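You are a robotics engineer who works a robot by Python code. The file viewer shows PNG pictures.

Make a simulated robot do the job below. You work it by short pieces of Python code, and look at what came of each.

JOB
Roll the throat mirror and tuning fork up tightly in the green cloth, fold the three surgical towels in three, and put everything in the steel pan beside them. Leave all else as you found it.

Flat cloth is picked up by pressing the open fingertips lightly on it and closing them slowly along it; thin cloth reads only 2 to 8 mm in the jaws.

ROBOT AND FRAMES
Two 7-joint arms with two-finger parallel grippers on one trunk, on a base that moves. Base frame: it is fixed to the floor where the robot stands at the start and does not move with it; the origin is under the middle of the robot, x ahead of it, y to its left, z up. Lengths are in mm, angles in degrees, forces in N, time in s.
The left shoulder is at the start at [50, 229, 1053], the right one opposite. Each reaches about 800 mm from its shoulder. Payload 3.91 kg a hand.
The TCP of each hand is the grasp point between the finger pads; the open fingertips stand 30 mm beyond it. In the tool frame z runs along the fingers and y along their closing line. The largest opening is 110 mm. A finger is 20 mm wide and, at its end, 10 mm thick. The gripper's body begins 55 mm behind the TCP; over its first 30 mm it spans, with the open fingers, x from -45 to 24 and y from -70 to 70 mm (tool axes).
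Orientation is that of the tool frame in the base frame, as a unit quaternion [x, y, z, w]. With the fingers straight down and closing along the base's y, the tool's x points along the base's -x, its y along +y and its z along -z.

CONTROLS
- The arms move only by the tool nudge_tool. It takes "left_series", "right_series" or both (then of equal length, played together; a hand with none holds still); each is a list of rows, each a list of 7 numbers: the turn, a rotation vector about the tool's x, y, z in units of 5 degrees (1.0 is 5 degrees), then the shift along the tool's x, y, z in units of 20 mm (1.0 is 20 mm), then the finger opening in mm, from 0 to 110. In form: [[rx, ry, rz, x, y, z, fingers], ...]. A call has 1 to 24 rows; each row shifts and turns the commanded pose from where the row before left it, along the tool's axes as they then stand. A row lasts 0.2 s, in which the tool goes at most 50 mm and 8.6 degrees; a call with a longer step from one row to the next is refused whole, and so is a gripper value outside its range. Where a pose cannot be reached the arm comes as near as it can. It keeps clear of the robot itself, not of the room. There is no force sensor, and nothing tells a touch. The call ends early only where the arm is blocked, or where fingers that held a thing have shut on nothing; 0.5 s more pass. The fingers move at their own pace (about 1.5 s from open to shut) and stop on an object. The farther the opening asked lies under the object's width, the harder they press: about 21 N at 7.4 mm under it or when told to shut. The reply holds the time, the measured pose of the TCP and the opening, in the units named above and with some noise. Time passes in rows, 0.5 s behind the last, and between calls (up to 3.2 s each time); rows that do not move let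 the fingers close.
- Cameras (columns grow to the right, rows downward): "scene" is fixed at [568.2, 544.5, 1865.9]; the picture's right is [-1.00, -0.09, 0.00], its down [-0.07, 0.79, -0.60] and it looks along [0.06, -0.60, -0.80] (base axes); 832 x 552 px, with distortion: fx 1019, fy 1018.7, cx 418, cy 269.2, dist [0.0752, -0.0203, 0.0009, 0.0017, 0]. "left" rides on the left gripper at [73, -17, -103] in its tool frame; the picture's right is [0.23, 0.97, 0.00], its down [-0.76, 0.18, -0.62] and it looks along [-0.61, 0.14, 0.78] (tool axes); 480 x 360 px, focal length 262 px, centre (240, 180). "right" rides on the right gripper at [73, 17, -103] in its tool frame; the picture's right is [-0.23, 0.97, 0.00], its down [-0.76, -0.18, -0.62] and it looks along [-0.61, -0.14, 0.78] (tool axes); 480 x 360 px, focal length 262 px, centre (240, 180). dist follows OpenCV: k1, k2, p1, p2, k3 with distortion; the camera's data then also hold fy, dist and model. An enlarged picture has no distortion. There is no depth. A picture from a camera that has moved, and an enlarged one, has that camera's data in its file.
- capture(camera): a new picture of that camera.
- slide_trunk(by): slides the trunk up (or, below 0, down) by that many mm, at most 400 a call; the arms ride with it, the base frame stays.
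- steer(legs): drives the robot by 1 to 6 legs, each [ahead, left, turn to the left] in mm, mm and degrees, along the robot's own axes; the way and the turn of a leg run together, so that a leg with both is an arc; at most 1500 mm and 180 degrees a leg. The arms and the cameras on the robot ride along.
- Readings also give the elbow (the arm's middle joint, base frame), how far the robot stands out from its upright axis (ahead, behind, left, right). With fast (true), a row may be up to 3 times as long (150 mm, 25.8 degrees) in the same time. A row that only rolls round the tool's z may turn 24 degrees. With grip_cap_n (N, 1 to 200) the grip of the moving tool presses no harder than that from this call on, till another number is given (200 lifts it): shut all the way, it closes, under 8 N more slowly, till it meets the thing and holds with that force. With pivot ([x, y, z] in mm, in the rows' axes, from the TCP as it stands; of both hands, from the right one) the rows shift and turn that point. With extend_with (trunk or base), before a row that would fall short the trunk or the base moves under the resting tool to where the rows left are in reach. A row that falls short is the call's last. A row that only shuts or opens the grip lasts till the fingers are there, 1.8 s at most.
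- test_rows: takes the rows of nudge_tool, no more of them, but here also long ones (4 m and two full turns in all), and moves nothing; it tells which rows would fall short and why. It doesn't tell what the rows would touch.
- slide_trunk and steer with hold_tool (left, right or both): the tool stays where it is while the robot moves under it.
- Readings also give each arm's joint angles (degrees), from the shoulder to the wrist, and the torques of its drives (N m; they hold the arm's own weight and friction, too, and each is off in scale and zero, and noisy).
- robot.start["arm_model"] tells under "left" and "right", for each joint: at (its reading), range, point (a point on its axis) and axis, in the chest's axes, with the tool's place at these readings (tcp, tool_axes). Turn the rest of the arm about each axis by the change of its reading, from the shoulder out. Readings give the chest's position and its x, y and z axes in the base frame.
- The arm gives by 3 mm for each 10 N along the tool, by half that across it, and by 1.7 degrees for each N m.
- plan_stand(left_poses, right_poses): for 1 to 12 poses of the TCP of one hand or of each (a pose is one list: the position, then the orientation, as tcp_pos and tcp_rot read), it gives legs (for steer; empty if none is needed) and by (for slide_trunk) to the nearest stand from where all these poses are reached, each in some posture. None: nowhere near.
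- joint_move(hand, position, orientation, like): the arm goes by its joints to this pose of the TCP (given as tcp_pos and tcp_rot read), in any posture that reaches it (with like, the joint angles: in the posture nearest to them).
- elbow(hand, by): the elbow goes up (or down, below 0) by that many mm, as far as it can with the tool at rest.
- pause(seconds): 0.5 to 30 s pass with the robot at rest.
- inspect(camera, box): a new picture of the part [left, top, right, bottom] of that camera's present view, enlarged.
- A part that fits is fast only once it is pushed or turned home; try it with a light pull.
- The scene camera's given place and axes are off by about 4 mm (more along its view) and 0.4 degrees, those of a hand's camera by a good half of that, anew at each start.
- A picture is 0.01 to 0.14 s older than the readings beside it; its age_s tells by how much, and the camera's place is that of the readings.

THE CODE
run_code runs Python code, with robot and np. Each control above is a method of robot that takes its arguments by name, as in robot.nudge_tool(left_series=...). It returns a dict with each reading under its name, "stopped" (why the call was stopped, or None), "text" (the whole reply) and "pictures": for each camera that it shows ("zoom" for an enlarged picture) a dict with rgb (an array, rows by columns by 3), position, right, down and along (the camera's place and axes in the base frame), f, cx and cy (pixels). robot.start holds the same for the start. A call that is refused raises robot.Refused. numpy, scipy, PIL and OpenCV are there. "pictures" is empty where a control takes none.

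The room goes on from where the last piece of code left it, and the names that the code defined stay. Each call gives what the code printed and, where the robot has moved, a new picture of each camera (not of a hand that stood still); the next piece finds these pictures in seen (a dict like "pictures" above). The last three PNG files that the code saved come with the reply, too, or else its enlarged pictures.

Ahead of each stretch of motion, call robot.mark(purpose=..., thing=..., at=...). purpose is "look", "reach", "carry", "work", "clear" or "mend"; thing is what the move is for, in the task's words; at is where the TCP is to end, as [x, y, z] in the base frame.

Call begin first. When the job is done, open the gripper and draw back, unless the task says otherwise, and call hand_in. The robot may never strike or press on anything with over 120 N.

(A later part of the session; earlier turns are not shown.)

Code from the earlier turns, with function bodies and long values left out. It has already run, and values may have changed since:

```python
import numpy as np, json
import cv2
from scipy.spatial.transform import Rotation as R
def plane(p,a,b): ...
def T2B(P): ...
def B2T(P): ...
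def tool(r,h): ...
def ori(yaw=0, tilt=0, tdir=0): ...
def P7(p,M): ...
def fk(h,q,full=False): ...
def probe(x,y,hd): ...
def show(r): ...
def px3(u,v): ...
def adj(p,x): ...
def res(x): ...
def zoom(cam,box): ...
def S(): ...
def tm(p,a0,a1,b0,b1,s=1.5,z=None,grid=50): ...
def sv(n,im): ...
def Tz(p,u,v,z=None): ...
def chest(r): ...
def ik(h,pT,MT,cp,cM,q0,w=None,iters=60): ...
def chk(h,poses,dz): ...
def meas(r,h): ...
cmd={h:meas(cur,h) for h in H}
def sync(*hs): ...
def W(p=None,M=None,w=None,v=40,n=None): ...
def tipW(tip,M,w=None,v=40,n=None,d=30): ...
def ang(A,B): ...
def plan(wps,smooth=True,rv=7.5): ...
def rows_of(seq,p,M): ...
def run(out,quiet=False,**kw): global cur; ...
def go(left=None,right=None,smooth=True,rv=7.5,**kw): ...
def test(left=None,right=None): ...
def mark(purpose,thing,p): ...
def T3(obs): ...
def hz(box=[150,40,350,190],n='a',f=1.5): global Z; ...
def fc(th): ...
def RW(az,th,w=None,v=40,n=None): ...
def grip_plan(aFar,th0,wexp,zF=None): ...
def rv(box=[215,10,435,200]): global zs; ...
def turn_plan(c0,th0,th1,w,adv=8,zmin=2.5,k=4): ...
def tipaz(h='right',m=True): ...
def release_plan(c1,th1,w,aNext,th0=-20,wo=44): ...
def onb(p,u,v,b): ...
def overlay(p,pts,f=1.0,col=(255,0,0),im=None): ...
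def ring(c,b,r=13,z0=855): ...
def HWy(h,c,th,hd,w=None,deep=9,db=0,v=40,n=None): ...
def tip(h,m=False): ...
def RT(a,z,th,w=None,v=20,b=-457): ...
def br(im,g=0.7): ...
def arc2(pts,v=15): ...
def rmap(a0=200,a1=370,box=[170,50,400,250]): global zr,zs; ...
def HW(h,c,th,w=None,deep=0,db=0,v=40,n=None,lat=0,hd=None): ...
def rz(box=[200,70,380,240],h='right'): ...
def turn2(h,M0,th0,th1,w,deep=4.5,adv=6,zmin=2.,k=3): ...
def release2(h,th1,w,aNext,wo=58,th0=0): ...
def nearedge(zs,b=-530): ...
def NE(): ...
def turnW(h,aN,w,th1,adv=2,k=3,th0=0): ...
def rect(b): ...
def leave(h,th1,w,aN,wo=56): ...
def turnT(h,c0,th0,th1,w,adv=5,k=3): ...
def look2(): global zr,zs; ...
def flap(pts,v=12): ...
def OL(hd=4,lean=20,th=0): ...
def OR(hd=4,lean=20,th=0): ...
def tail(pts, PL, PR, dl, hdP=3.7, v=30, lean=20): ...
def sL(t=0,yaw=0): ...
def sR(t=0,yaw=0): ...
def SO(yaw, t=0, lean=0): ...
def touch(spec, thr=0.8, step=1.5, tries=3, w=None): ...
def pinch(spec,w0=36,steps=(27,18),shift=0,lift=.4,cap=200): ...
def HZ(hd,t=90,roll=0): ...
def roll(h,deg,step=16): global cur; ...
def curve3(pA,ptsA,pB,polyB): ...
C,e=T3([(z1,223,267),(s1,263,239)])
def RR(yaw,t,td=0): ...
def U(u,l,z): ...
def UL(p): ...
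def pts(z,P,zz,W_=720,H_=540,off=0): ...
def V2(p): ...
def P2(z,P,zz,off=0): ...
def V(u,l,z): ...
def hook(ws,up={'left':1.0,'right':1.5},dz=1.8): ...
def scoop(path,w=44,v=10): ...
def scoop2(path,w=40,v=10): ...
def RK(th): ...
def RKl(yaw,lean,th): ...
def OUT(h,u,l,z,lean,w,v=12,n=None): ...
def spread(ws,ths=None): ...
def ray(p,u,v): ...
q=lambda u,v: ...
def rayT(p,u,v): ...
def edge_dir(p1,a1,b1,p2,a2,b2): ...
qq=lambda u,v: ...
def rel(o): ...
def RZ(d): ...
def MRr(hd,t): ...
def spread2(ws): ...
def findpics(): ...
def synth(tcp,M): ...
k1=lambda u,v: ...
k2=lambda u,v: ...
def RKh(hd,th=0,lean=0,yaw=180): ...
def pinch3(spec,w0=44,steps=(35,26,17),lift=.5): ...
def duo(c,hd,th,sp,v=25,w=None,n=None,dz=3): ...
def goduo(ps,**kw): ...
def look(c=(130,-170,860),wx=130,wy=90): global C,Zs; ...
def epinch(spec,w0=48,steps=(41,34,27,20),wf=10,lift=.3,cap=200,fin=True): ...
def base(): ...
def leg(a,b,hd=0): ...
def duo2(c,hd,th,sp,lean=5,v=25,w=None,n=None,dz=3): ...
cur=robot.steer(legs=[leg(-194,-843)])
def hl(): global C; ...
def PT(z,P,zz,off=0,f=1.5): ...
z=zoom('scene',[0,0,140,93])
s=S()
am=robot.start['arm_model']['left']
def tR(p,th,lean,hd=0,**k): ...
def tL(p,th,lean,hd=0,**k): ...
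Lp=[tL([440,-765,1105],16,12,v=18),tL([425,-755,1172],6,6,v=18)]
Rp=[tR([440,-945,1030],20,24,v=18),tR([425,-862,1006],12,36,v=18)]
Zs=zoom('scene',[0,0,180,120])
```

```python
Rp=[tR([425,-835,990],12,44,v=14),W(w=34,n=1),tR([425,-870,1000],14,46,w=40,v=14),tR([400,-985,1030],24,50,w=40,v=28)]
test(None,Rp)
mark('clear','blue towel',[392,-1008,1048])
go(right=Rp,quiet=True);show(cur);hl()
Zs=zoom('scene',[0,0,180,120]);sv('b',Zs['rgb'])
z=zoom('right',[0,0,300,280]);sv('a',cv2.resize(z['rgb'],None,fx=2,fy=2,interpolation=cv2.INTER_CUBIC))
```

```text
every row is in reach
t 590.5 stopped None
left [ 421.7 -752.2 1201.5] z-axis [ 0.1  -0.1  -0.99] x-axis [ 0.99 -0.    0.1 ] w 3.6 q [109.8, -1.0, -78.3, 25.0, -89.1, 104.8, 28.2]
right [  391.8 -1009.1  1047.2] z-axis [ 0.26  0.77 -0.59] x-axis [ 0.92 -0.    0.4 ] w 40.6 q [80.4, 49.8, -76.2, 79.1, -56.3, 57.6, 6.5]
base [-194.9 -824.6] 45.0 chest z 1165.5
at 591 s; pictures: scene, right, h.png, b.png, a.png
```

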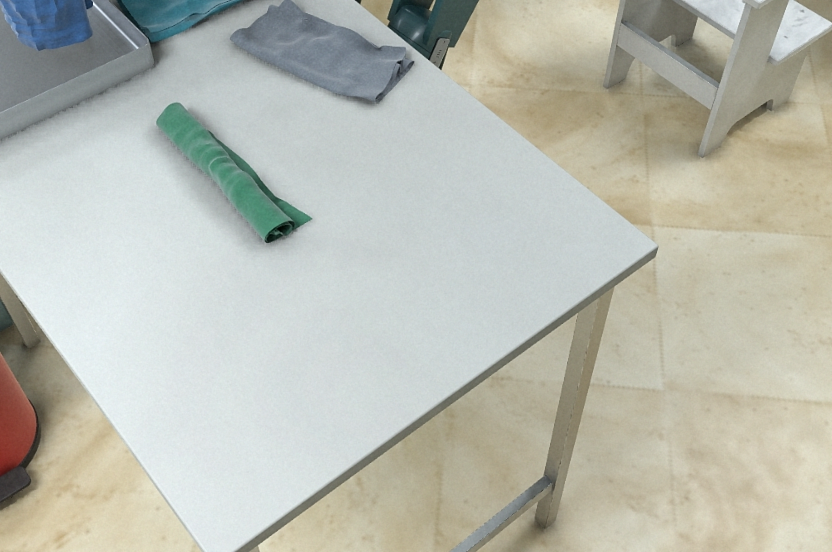

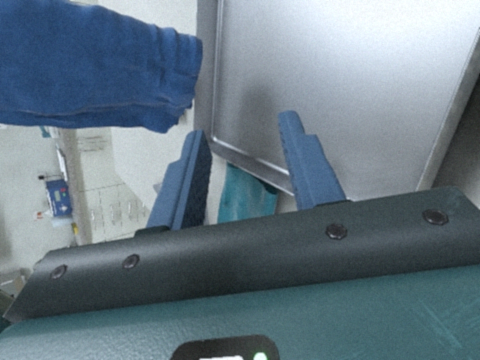

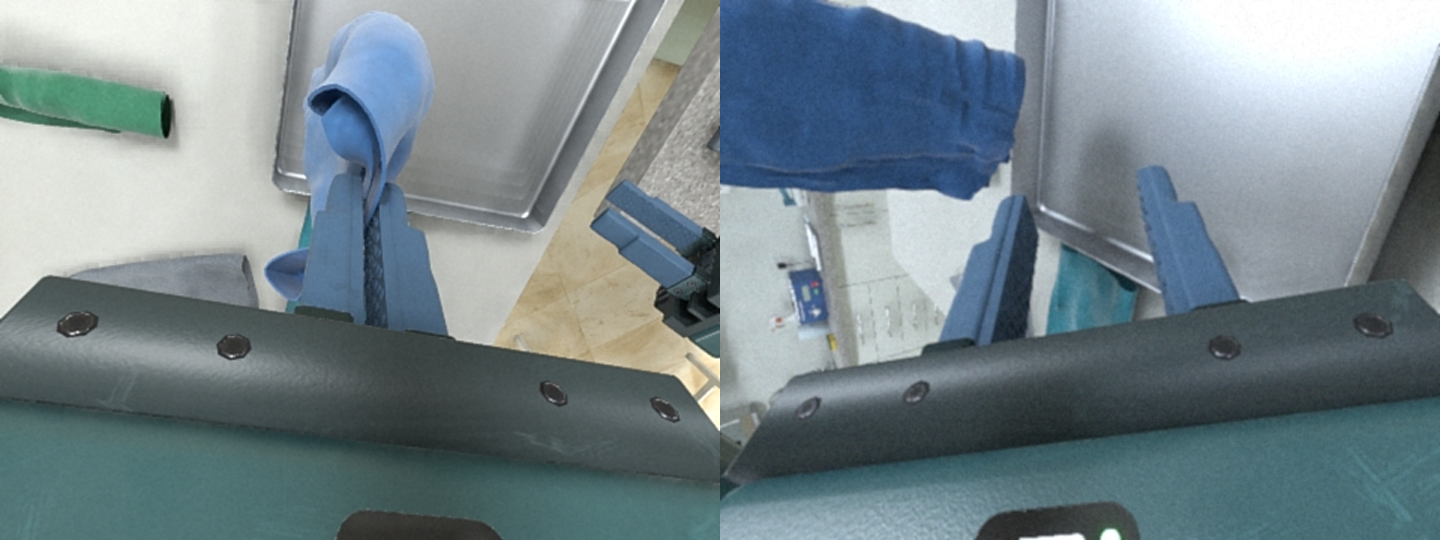

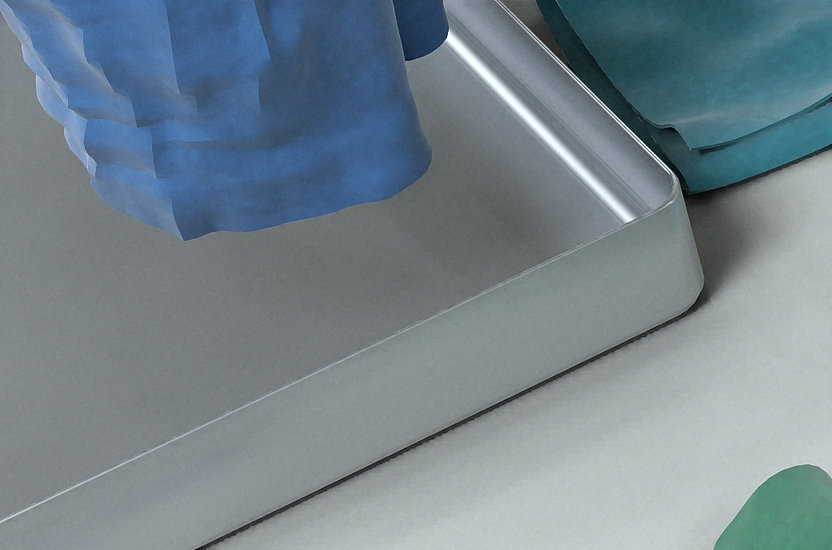

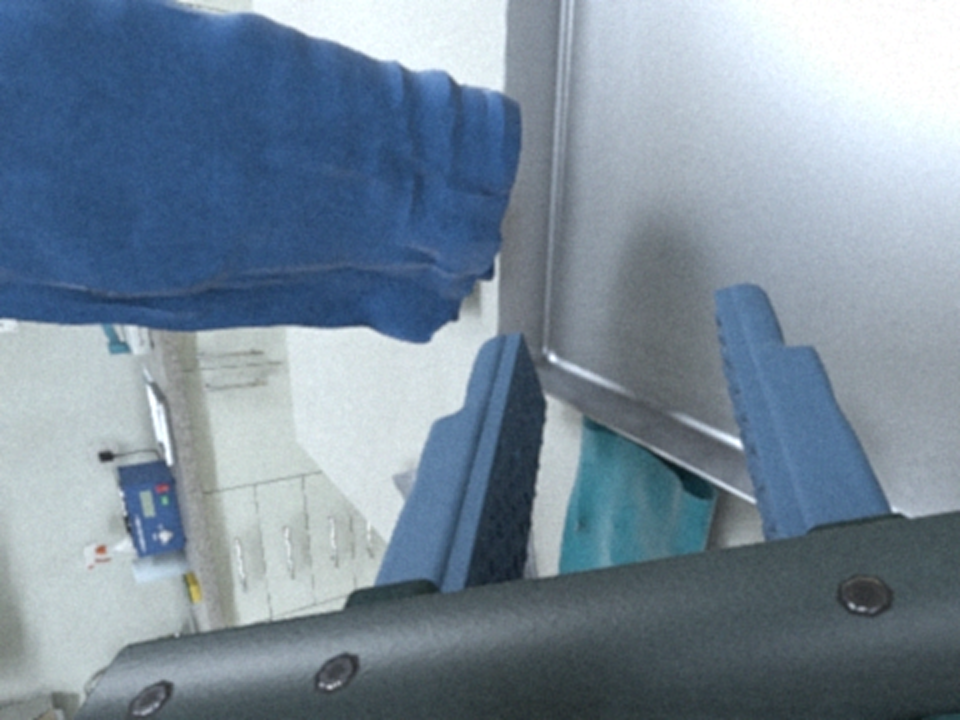

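```python
Rp=[tR([300,-1040,1035],14,30,-20,w=46,v=40),tR([150,-1060,1010],0,8,-55,w=48,v=40)]
Lp=[tL([420,-790,1168],7,9,n=4),tL([392,-1008,1125],10,26,v=22)]
test(Lp,Rp)
mark('carry','blue towel',[387,-995,1152])
go(left=Lp,right=Rp,quiet=True);cur=robot.pause(seconds=.8);show(cur);hl()
```

```text
every row is in reach
t 596.4 stopped None
left [ 387.2 -993.9 1151.2] z-axis [ 0.16 -0.44 -0.89] x-axis [0.98 0.   0.18] w 3.6 q [105.5, -23.6, -78.5, 15.4, -77.7, 80.7, 38.9]
right [  146.9 -1062.4  1040.2] z-axis [ 0.12  0.08 -0.99] x-axis [ 0.57 -0.82 -0.  ] w 46.5 q [104.1, 69.9, -90.8, 133.9, -81.9, 88.4, 119.4]
base [-194.8 -824.6] 45.0 chest z 1164.7
at 597 s; pictures: scene, right, left, h.png
```

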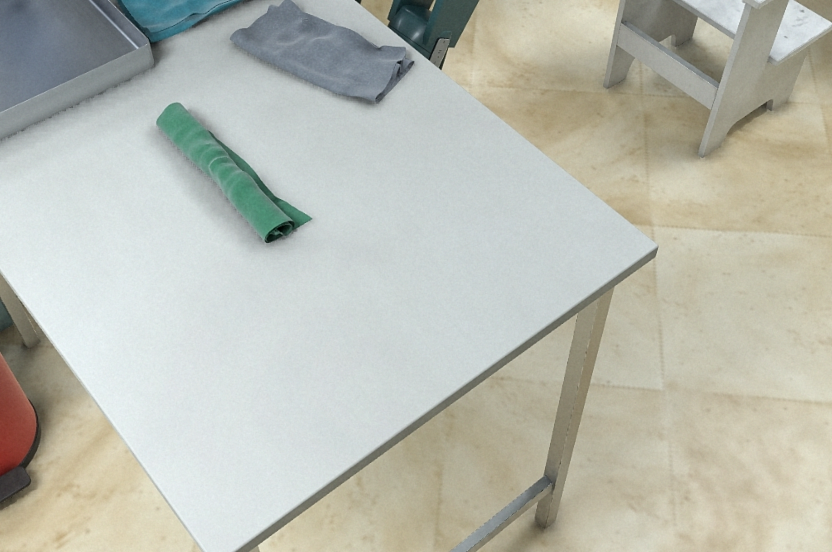

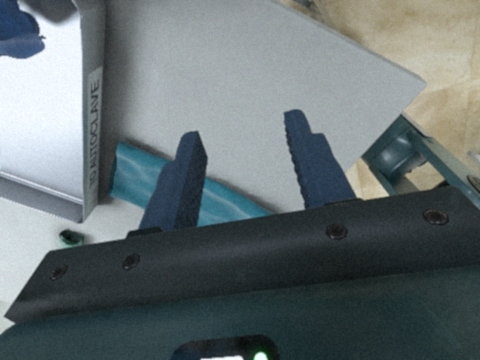

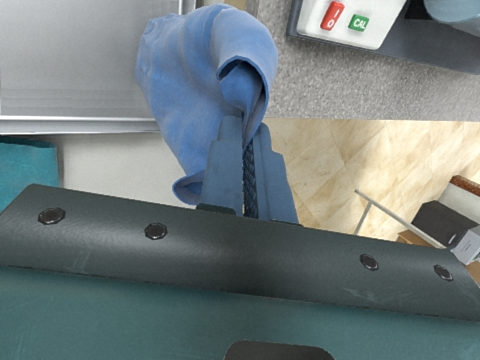

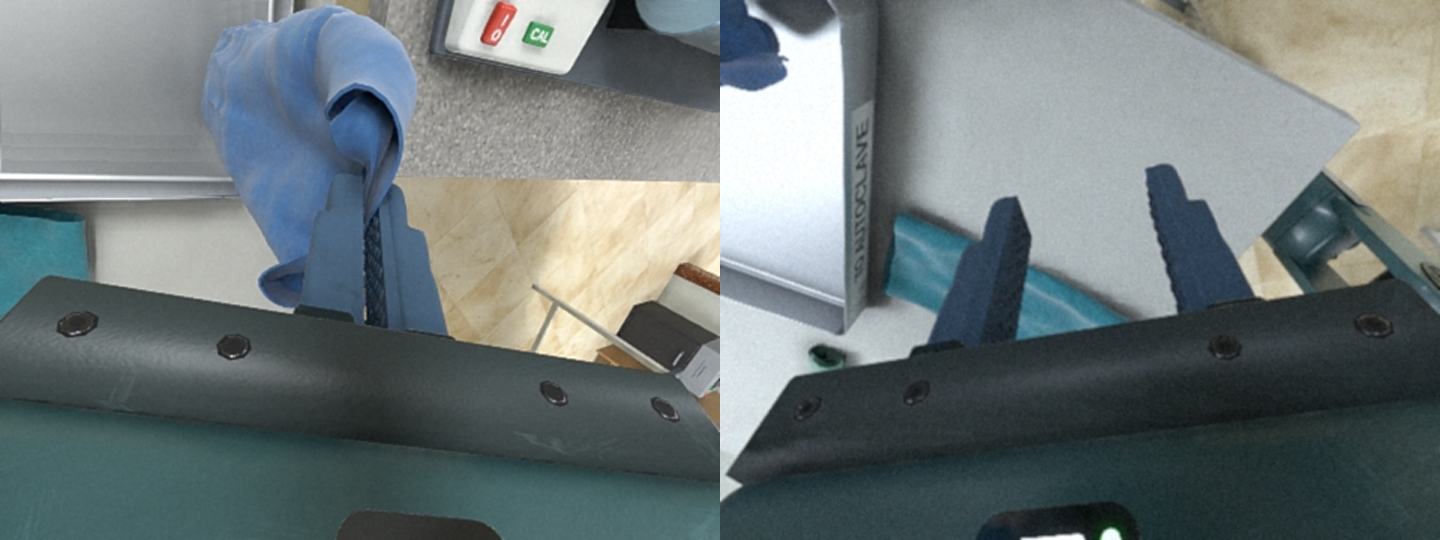

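```python
for zz in (870,885,900):
    print(zz,PT(C['left'],[(222,32),(203,110),(270,25)],zz),PT(C['right'],[(786,60),(778,40),(760,20)],zz,720))
z=zoom('right',[0,0,120,90]);sv('a',cv2.resize(z['rgb'],None,fx=1.6,fy=1.6,interpolation=cv2.INTER_CUBIC))
```

```text
870 [(440.0, -1006.0), (379.0, -990.0), (451.0, -1045.0)] [(363.0, -988.0), (367.0, -1000.0), (377.0, -1008.0)]
885 [(440.0, -1003.0), (382.0, -987.0), (450.0, -1041.0)] [(352.0, -997.0), (356.0, -1007.0), (366.0, -1015.0)]
900 [(440.0, -1001.0), (384.0, -985.0), (450.0, -1036.0)] [(341.0, -1005.0), (344.0, -1015.0), (354.0, -1022.0)]
at 597 s; pictures: a.png
```

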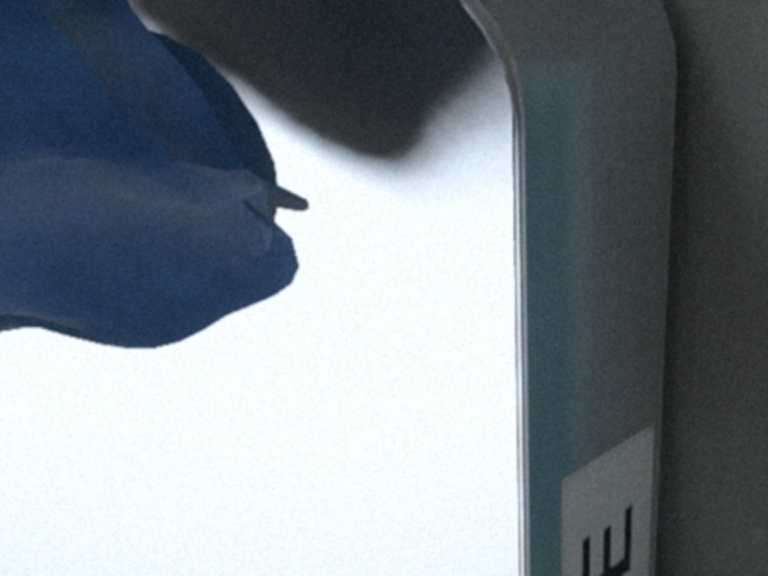

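```python
Lp=[tL([392,-1000,1107],10,26,v=12),tL([392,-962,1082],10,26,v=18),tL([392,-903,1030],8,26,v=22),tL([391,-848,965],6,26,v=22),tL([390,-797,895],4,26,v=18)]
test(Lp,None)
mark('carry','blue towel',[388,-766,897])
go(left=Lp,quiet=True);show(cur);hl()
Zs=zoom('scene',[0,0,180,120]);sv('b',Zs['rgb'])
```

```text
every row is in reach
t 600.8 stopped None
left [ 388.6 -782.1  922.5] z-axis [ 0.07 -0.43 -0.9 ] x-axis [ 1.   -0.    0.07] w 3.6 q [80.5, 21.5, -87.1, 66.4, -81.3, 65.1, 39.9]
right [  146.9 -1062.4  1040.2] z-axis [ 0.12  0.08 -0.99] x-axis [ 0.57 -0.82 -0.  ] w 46.5 q [104.0, 69.9, -90.9, 134.0, -82.0, 88.3, 119.5]
base [-194.8 -824.6] 45.0 chest z 1165.3
at 601 s; pictures: scene, left, h.png, b.png
```

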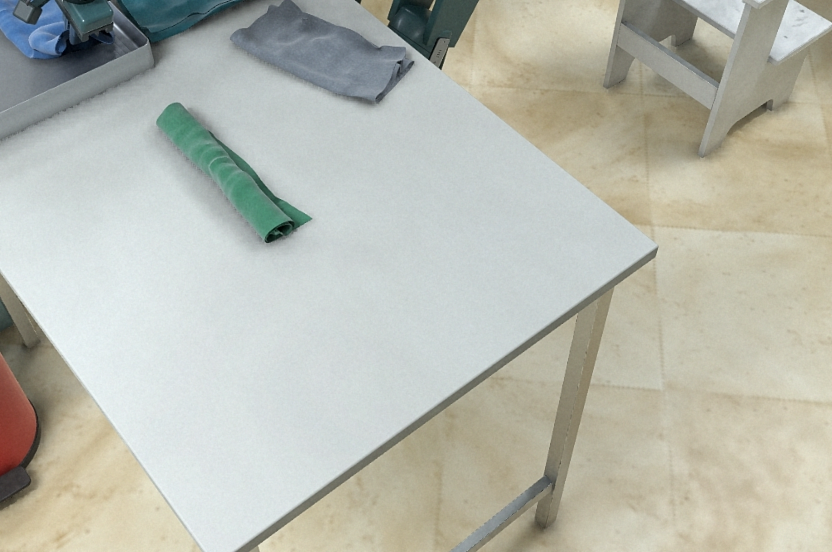

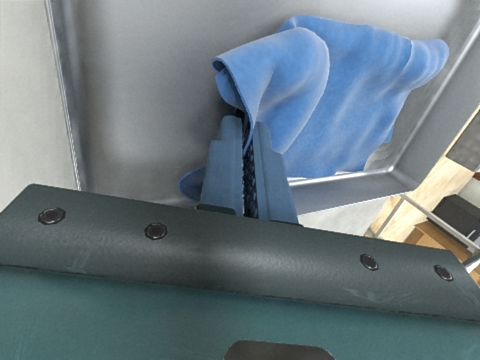

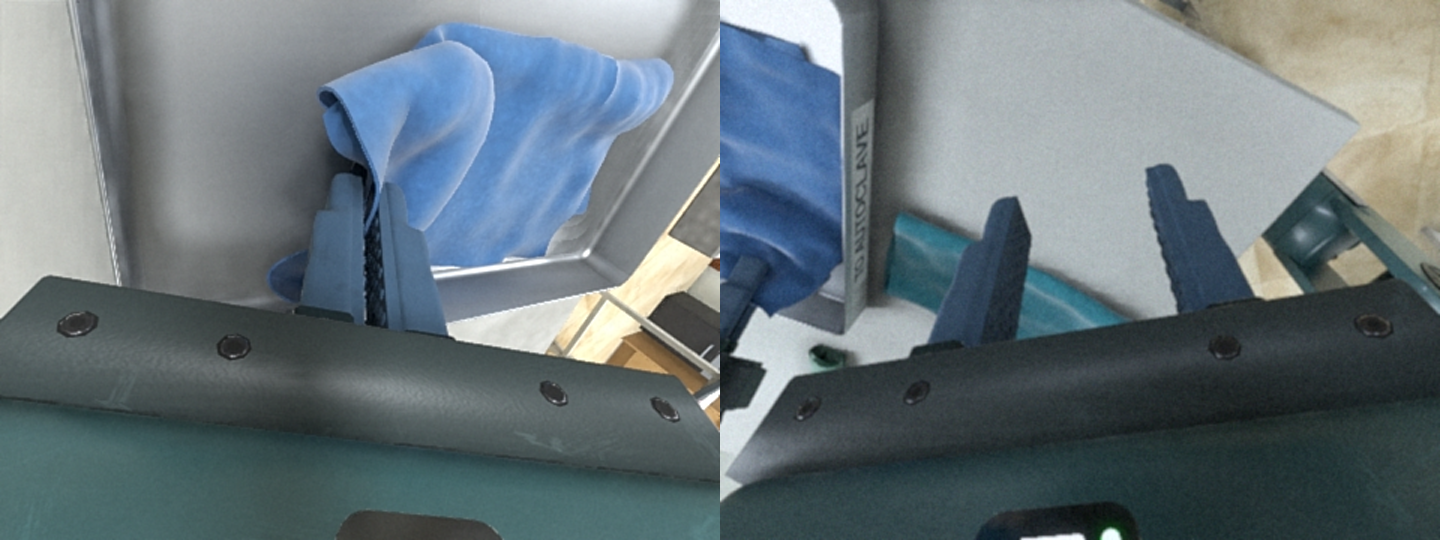

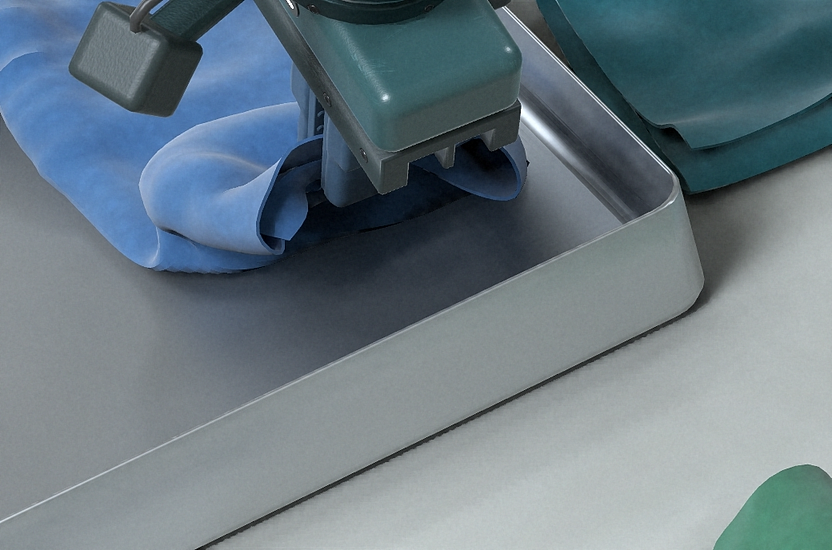

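```python
print('L',PT(C['left'],[(440,25),(612,55),(670,65),(620,135),(590,205),(548,255),(440,268)],862))
print('S',[tuple(Tz(Zs,u,v,860)[:2].round(0)) for u,v in [(145,265),(220,272),(400,225),(5,120)]])
print(PT(C['left'],[(72,3),(122,280),(625,287),(450,322)],897))
```

```text
L [(453.0, -836.0), (457.0, -952.0), (459.0, -1011.0), (416.0, -1001.0), (365.0, -1012.0), (323.0, -995.0), (325.0, -886.0)]
S [(np.float64(444.0), np.float64(-835.0)), (np.float64(427.0), np.float64(-817.0)), (np.float64(372.0), np.float64(-800.0)), (np.float64(446.0), np.float64(-932.0))]
[(443.0, -714.0), (369.0, -714.0), (307.0, -1061.0), (313.0, -872.0)]
at 601 s; pictures: none, as the robot has not moved
```

```python
Lp=[tL([390,-772,893],4,26,v=12),tL([390,-752,878],3,24,v=10)]
go(left=Lp,quiet=True);show(cur);hl()
Zs=zoom('scene',[0,0,180,120]);sv('b',Zs['rgb'])
```

```text
t 602.5 stopped None
left [ 388.8 -738.6  905.7] z-axis [ 0.05 -0.41 -0.91] x-axis [ 1.   -0.    0.05] w 3.6 q [79.2, 25.6, -87.4, 66.3, -80.7, 66.7, 35.7]
right [  147.  -1062.4  1040.2] z-axis [ 0.12  0.08 -0.99] x-axis [ 0.57 -0.82 -0.  ] w 46.5 q [104.0, 69.9, -90.9, 134.0, -82.0, 88.3, 119.5]
base [-194.8 -824.6] 45.0 chest z 1165.3
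at 602 s; pictures: scene, left, h.png, b.png
```

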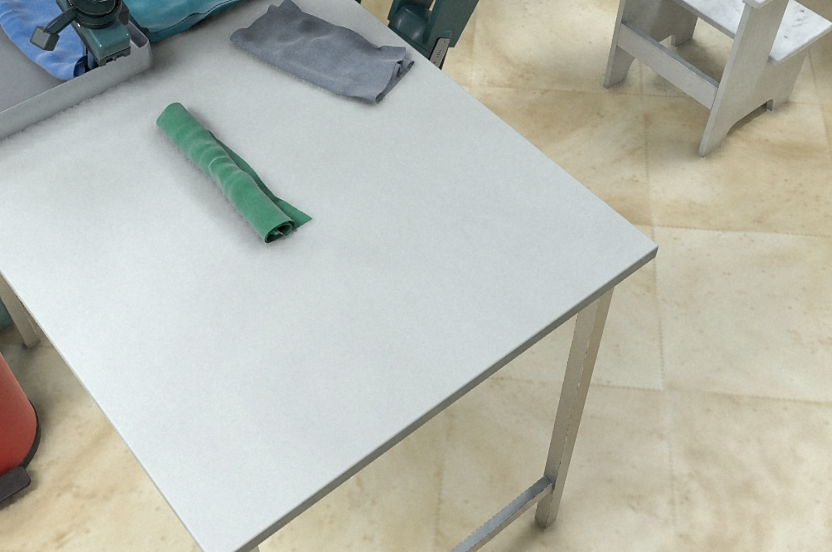

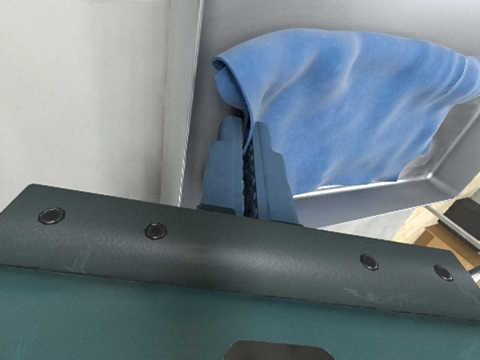

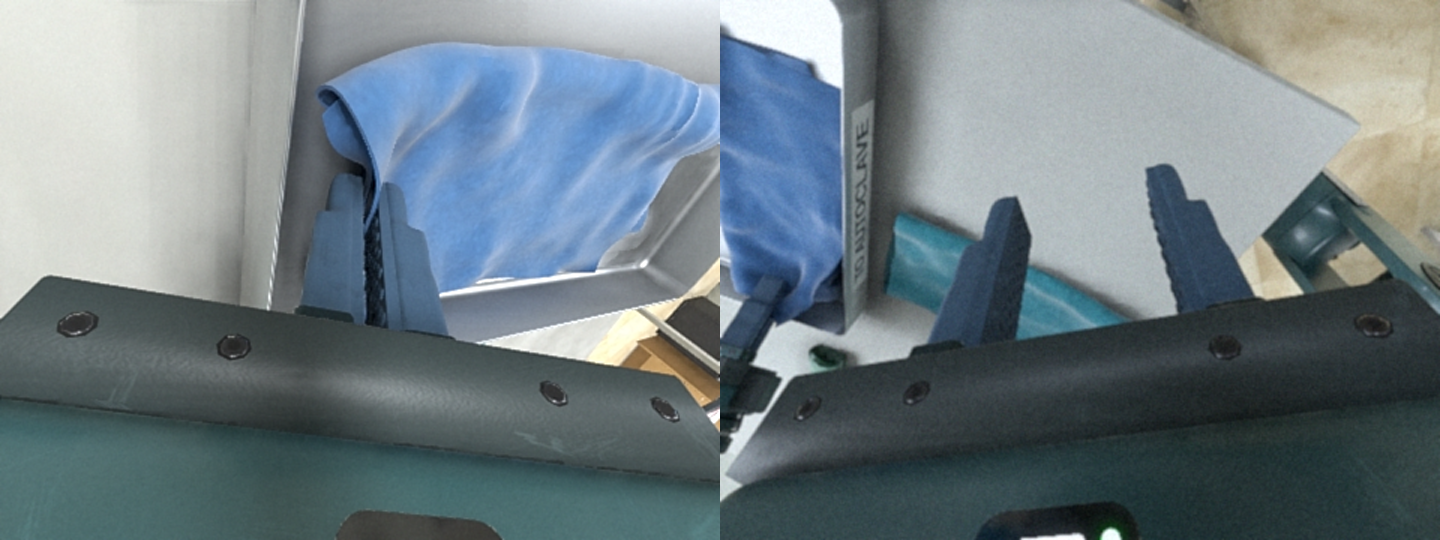

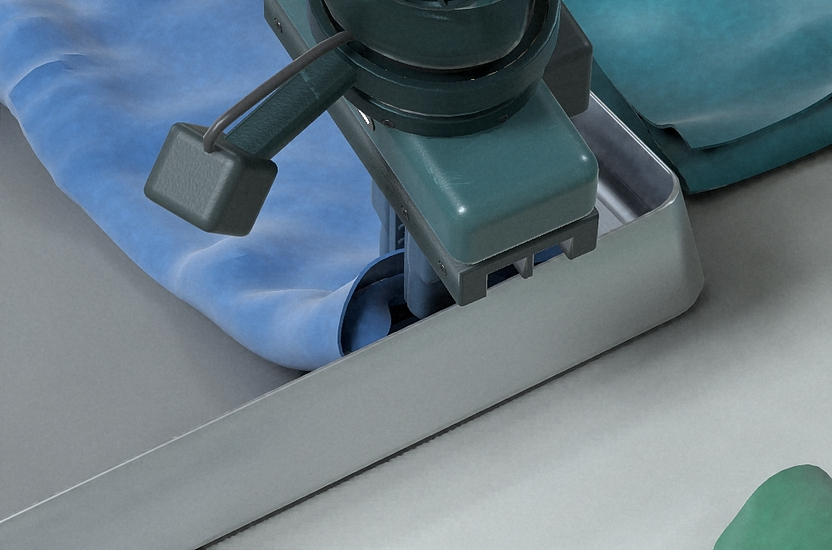

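```python
mark('clear','blue towel',[392,-790,1040])
Lp=[tL([390,-759,868],3,22,v=7),tL([390,-762,868],3,22,w=20,n=1),W(n=1),tL([390,-757,884],3,20,w=22,v=9),tL([390,-752,915],4,16,w=26,v=16),tL([400,-790,1010],10,10,w=40,v=35)]
go(left=Lp,quiet=True);show(cur);hl()
Zs=zoom('scene',[0,0,180,120]);sv('b',Zs['rgb'])
```

```text
t 605.1 stopped None
left [ 395.3 -784.  1039.8] z-axis [ 0.17 -0.17 -0.97] x-axis [ 0.99 -0.    0.17] w 39.6 q [96.4, 15.7, -89.5, 66.6, -86.7, 80.8, 50.3]
right [  147.  -1062.3  1040.2] z-axis [ 0.12  0.08 -0.99] x-axis [ 0.57 -0.82 -0.  ] w 46.5 q [104.0, 69.9, -90.9, 134.0, -82.0, 88.3, 119.5]
base [-194.9 -824.6] 45.0 chest z 1165.3
at 605 s; pictures: scene, left, h.png, b.png
```

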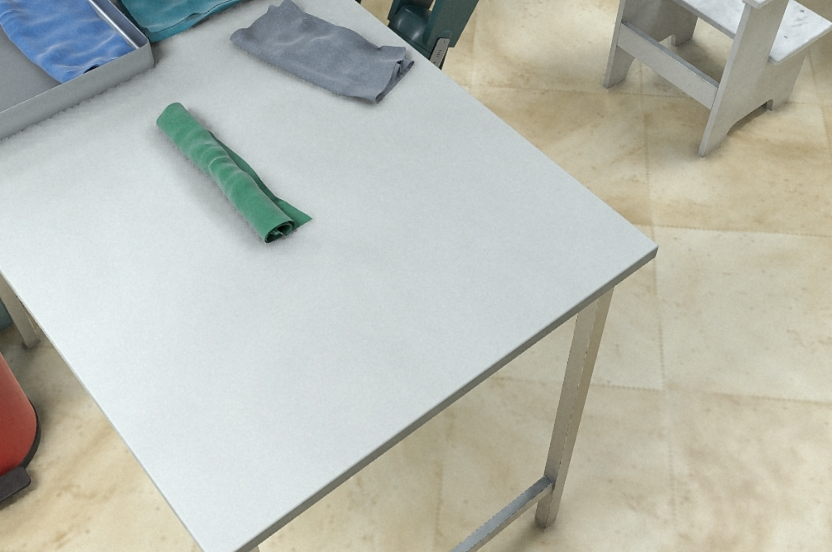

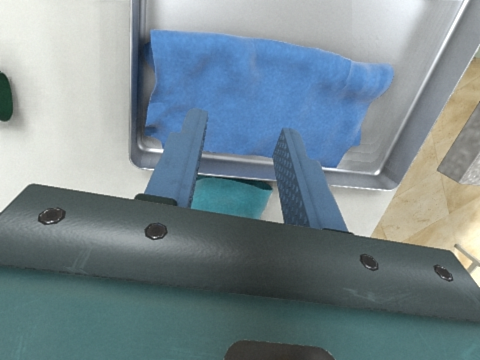

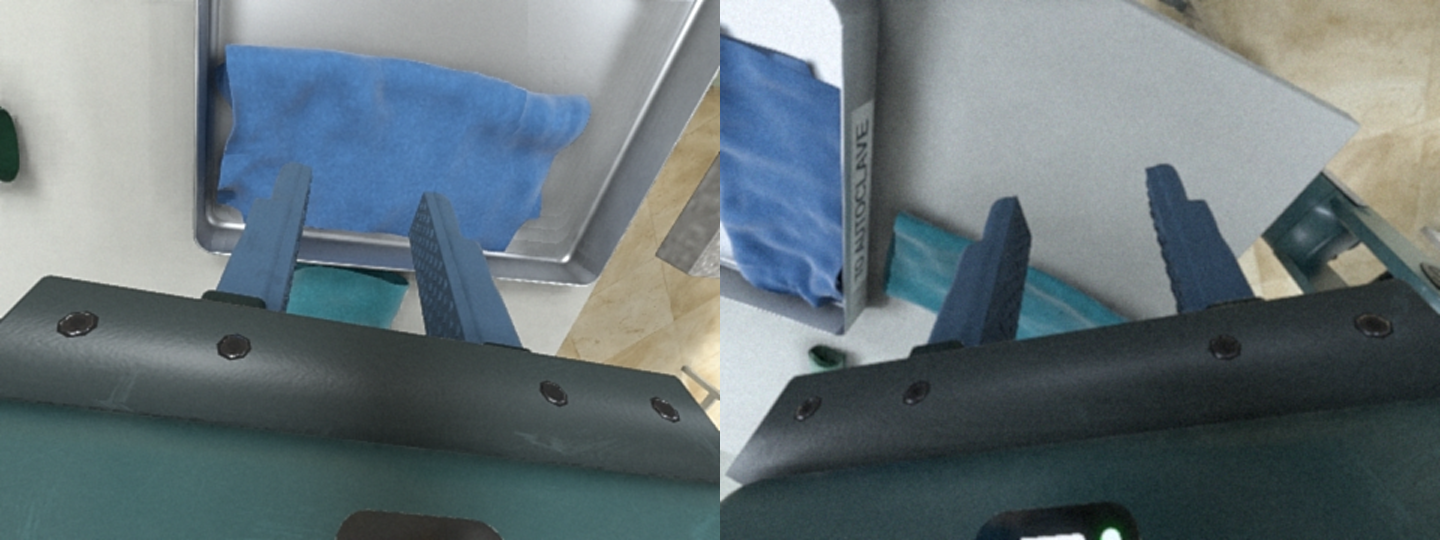

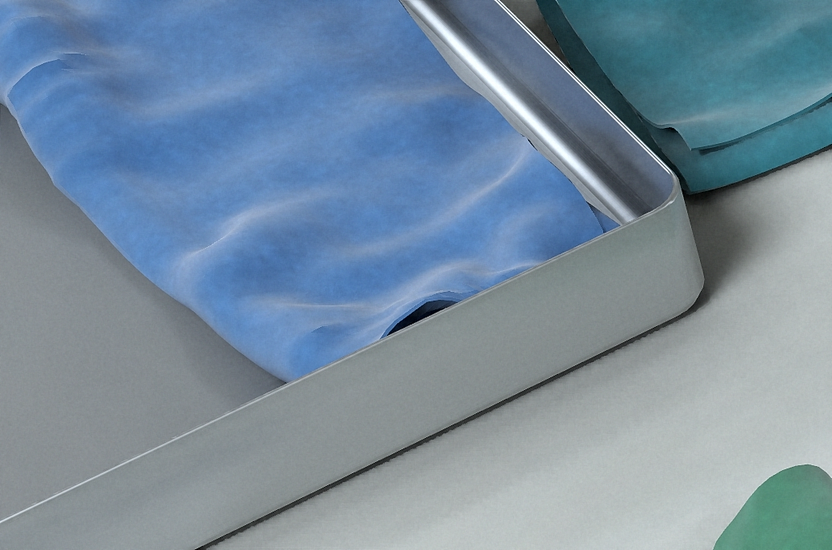

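```python
z1=zoom('left',[290,40,420,180]);z2=zoom('left',[120,15,250,165])
sv('a',np.hstack([cv2.resize(z['rgb'],None,fx=1.6,fy=1.6,interpolation=cv2.INTER_CUBIC) for z in (z2,z1)]))
print(PT(C['left'],[(228,45),(212,75),(220,200),(400,58),(525,88),(590,100),(560,150),(540,215),(505,250),(350,232)],862))
z3=zoom('right',[0,0,120,230]);sv('b',cv2.resize(z3['rgb'],None,fx=1.6,fy=1.6,interpolation=cv2.INTER_CUBIC))
```

```text
[(440.0, -728.0), (421.0, -719.0), (339.0, -726.0), (454.0, -838.0), (453.0, -937.0), (455.0, -996.0), (415.0, -989.0), (358.0, -997.0), (321.0, -976.0), (324.0, -827.0)]
at 605 s; pictures: a.png, b.png
```

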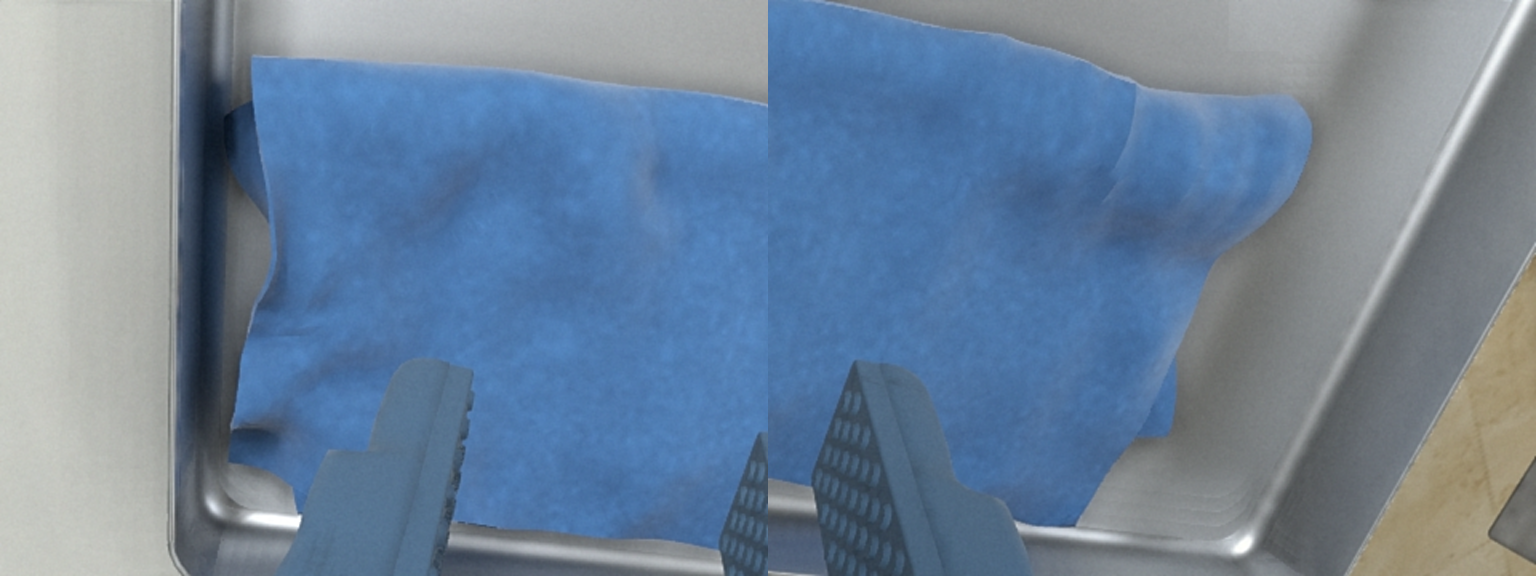

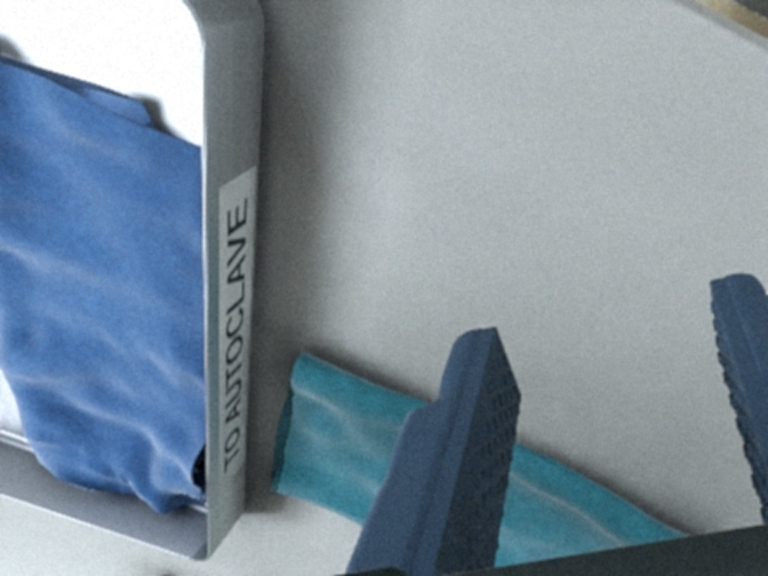

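```python
Lp=[tL([370,-620,1020],4,4,-45,w=46,v=40),tL([358,-470,985],0,0,-90,w=52,v=40)]
Rp=[tR([95,-930,990],0,4,-78,w=48,v=40),tR([48,-815,925],0,2,-90,w=48,v=40)]
test(Lp,Rp)
mark('reach','teal towel',[48,-815,955])
go(left=Lp,right=Rp,quiet=True);show(cur);hl()
z=zoom('right',[130,20,370,230]);sv('a',cv2.resize(z['rgb'],None,fx=2,fy=2,interpolation=cv2.INTER_CUBIC));Zr=z
```

```text
every row is in reach
t 608.6 stopped None
left [ 357.4 -468.9 1015.6] z-axis [ 0.  0. -1.] x-axis [-0. -1. -0.] w 51.7 q [94.8, 49.7, -90.3, 72.2, -88.3, 94.1, -67.5]
right [  47.9 -814.2  955.8] z-axis [ 0.03  0.   -1.  ] x-axis [-0. -1. -0.] w 46.5 q [152.4, -18.4, -129.8, 128.1, -31.8, 22.5, 171.5]
base [-194.8 -824.6] 45.0 chest z 1164.7
at 609 s; pictures: scene, right, left, h.png, a.png
```

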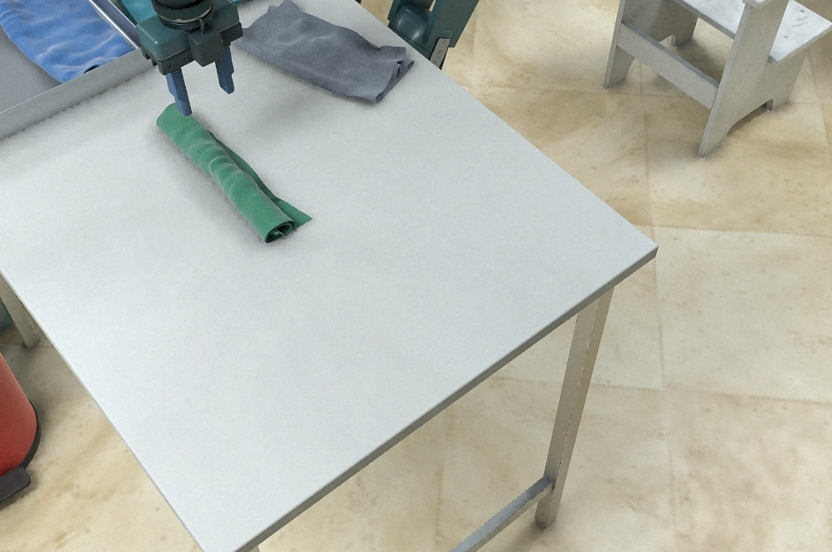

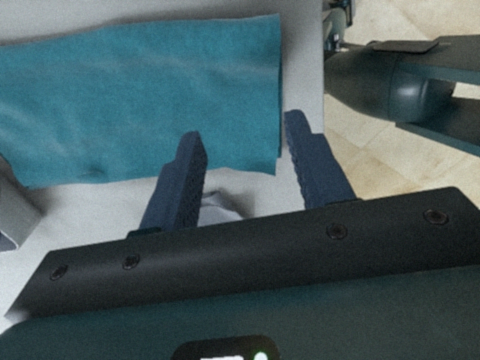

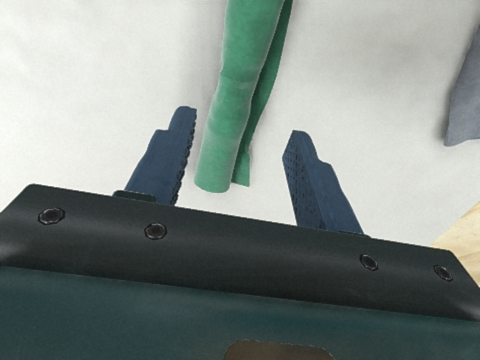

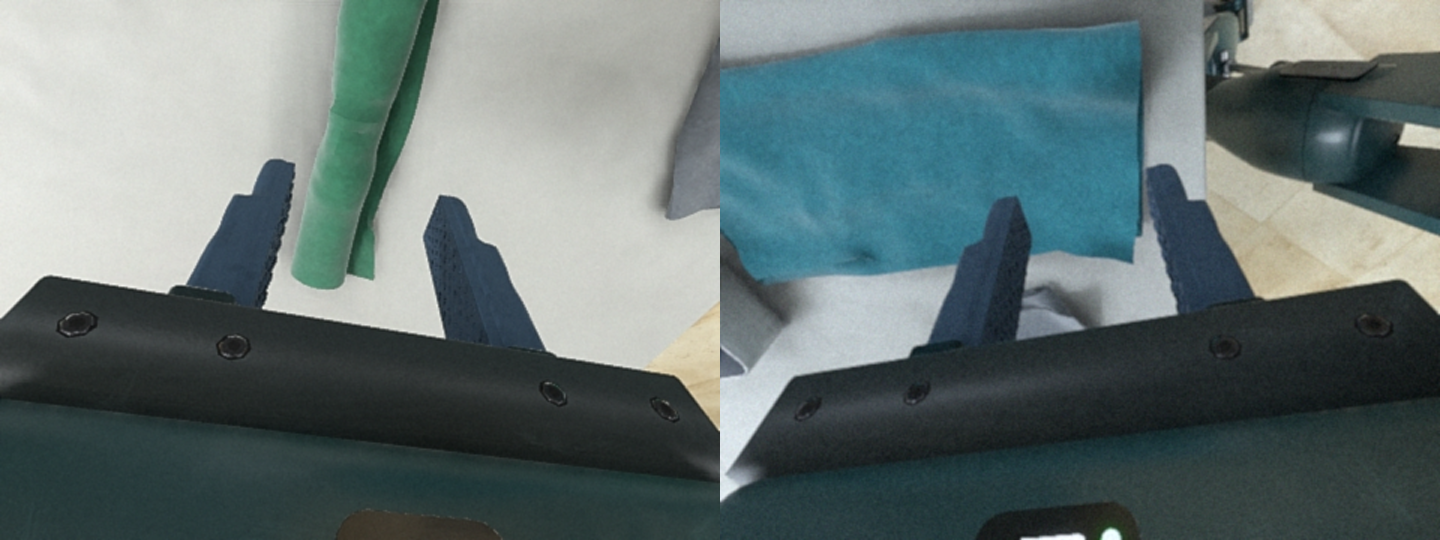

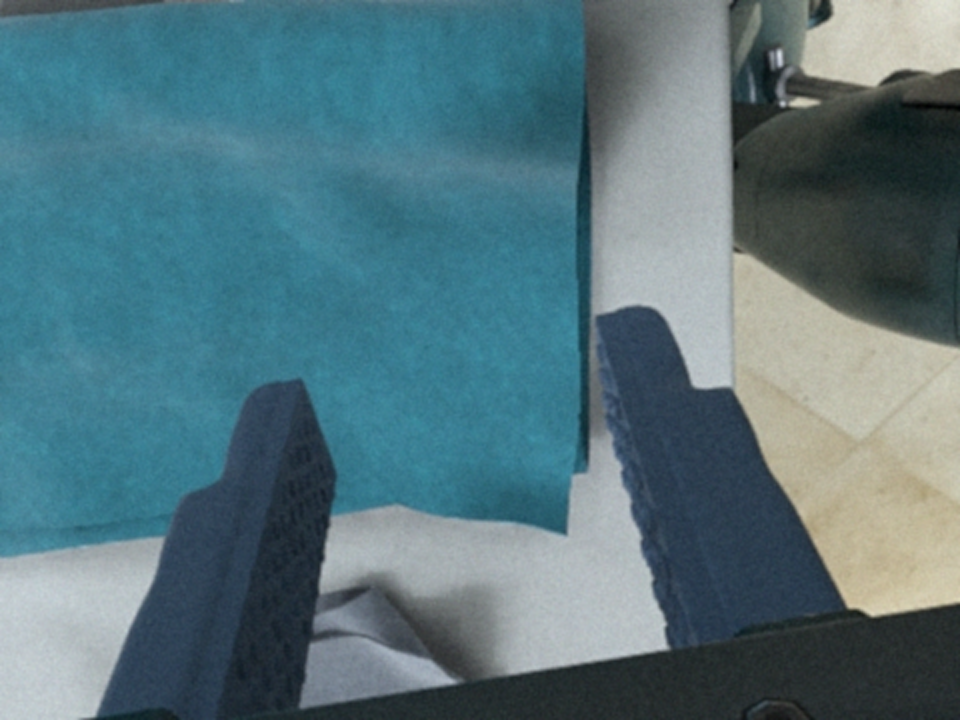

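```python
print(PT(C['right'],[(1139,22),(1143,120),(1141,232),(1133,263),(880,42),(725,72),(870,274),(765,282)],860,720))
print('edge',PT(C['right'],[(1205,20),(1205,190)],854,720))
print('roll',PT(C['left'],[(338,5),(420,5),(328,110),(385,110),(292,270),(345,280)],874),PT(C['left'],[(375,278),(440,5),(405,140)],857))
for hd in (-90,-84,-78):
    print(hd,end=' ');test(None,[tR([45,-815,875],0,2,hd),tR([42,-815,853],0,2,hd),tR([62,-815,853],0,2,hd),tR([120,-815,1000],0,10,hd)])
print(B2T(cur['right_elbow']))
```

```text
[(13.0, -858.0), (17.0, -817.0), (27.0, -752.0), (35.0, -729.0), (127.0, -877.0), (206.0, -882.0), (207.0, -756.0), (284.0, -764.0)]
edge [(-15.0, -852.0), (-12.0, -768.0)]
roll [(382.0, -520.0), (341.0, -529.0), (378.0, -467.0), (344.0, -475.0), (384.0, -339.0), (341.0, -339.0)] [(314.0, -333.0), (328.0, -531.0), (324.0, -454.0)]
-90 right hand would fall short: row 1, 2, 3, 4 (row 1: the arm would meet the robot's body; short by 28.0 mm and 0.0 degrees; another posture of the arm reaches the last pose; with extend_with the robot looks for a place from which the rows are in reach)
-84 right hand would fall short: row 1, 2, 3, 4 (row 1: the arm would meet the robot's body; short by 26.0 mm and 3.0 degrees; another posture of the arm reaches the last pose; with extend_with the robot looks for a place from which the rows are in reach)
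-78 right hand would fall short: row 1, 2, 3 (row 1: the arm would meet the robot's body; short by 25.0 mm and 6.0 degrees; another posture of the arm reaches the last pose; with extend_with the robot looks for a place from which the rows are in reach)
[   2.75771645 -941.93694322 1414.9       ]
at 609 s; pictures: scene
```

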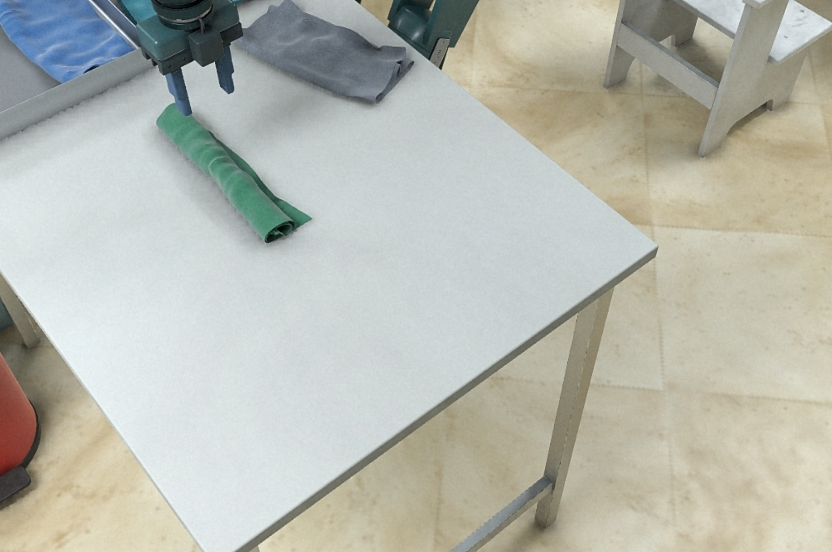

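```python
def OG(hd,t=0,tdir=0): return ori(hd+180,t,tdir)
print(np.round(OG(0)-RKh(0),3))
M0=cmd['right'][1]
Rp=[tipW(tip('right'),M0@R.from_euler('z',-x,degrees=True).as_matrix()) for x in (58,116,174)]+[tipW([42,-803,875],OG(84,2,-6)),tipW([38,-803,853],OG(84,2,-6)),tipW([60,-805,853],OG(84,2,-6)),tipW([130,-812,1010],OG(86,8,-6)),tipW([230,-815,1160],OG(100,8,0))]
print(Rp[2]['M'].round(2))
test(None,Rp)
```

```text
[[0. 0. 0.]
 [0. 0. 0.]
 [0. 0. 0.]]
[[ 0.1   0.99  0.03]
 [ 0.99 -0.1   0.  ]
 [ 0.    0.03 -1.  ]]
every row is in reach
at 609 s; pictures: scene
```

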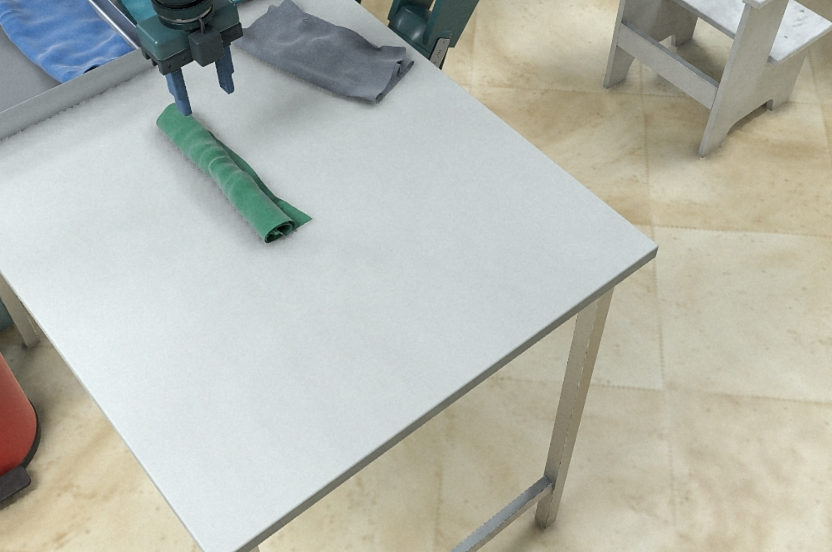

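```python
mark('reach','teal towel',[42,-803,915])
Mt=M0@R.from_euler('z',-174,degrees=True).as_matrix()
go(right=[W(None,M0@R.from_euler('z',-87,degrees=True).as_matrix()),W(None,Mt)],rv=20,quiet=True)
go(right=[tipW([42,-803,888],OG(84,2,-6),v=16)]);show(cur);hl();print(B2T(cur['right_elbow']))
z=zoom('right',[130,20,370,230]);sv('a',cv2.resize(z['rgb'],None,fx=2,fy=2,interpolation=cv2.INTER_CUBIC));Zr=z
```

```text
t 612.1 right [  41.6 -801.9  918.9] err [0.7 1.  0.9] 0.3 w 46.5 q [122, -7, -121, 126, -81, 46, 36] tq [9.36, 2.7, 3.22, -1.11, -0.33, -0.03, 0.1]
t 612.1 stopped None
left [ 357.6 -469.4 1016.3] z-axis [ 0.  0. -1.] x-axis [ 0. -1. -0.] w 51.7 q [94.9, 49.7, -90.2, 72.2, -88.3, 94.2, -67.3]
right [  41.6 -801.9  918.9] z-axis [ 0.03 -0.   -1.  ] x-axis [0.11 0.99 0.  ] w 46.5 q [121.7, -6.8, -120.8, 125.6, -80.7, 46.5, 36.2]
base [-194.8 -824.6] 45.0 chest z 1164.4
[  122.82444789 -1001.19249148  1316.3       ]
at 612 s; pictures: scene, right, h.png, a.png
```

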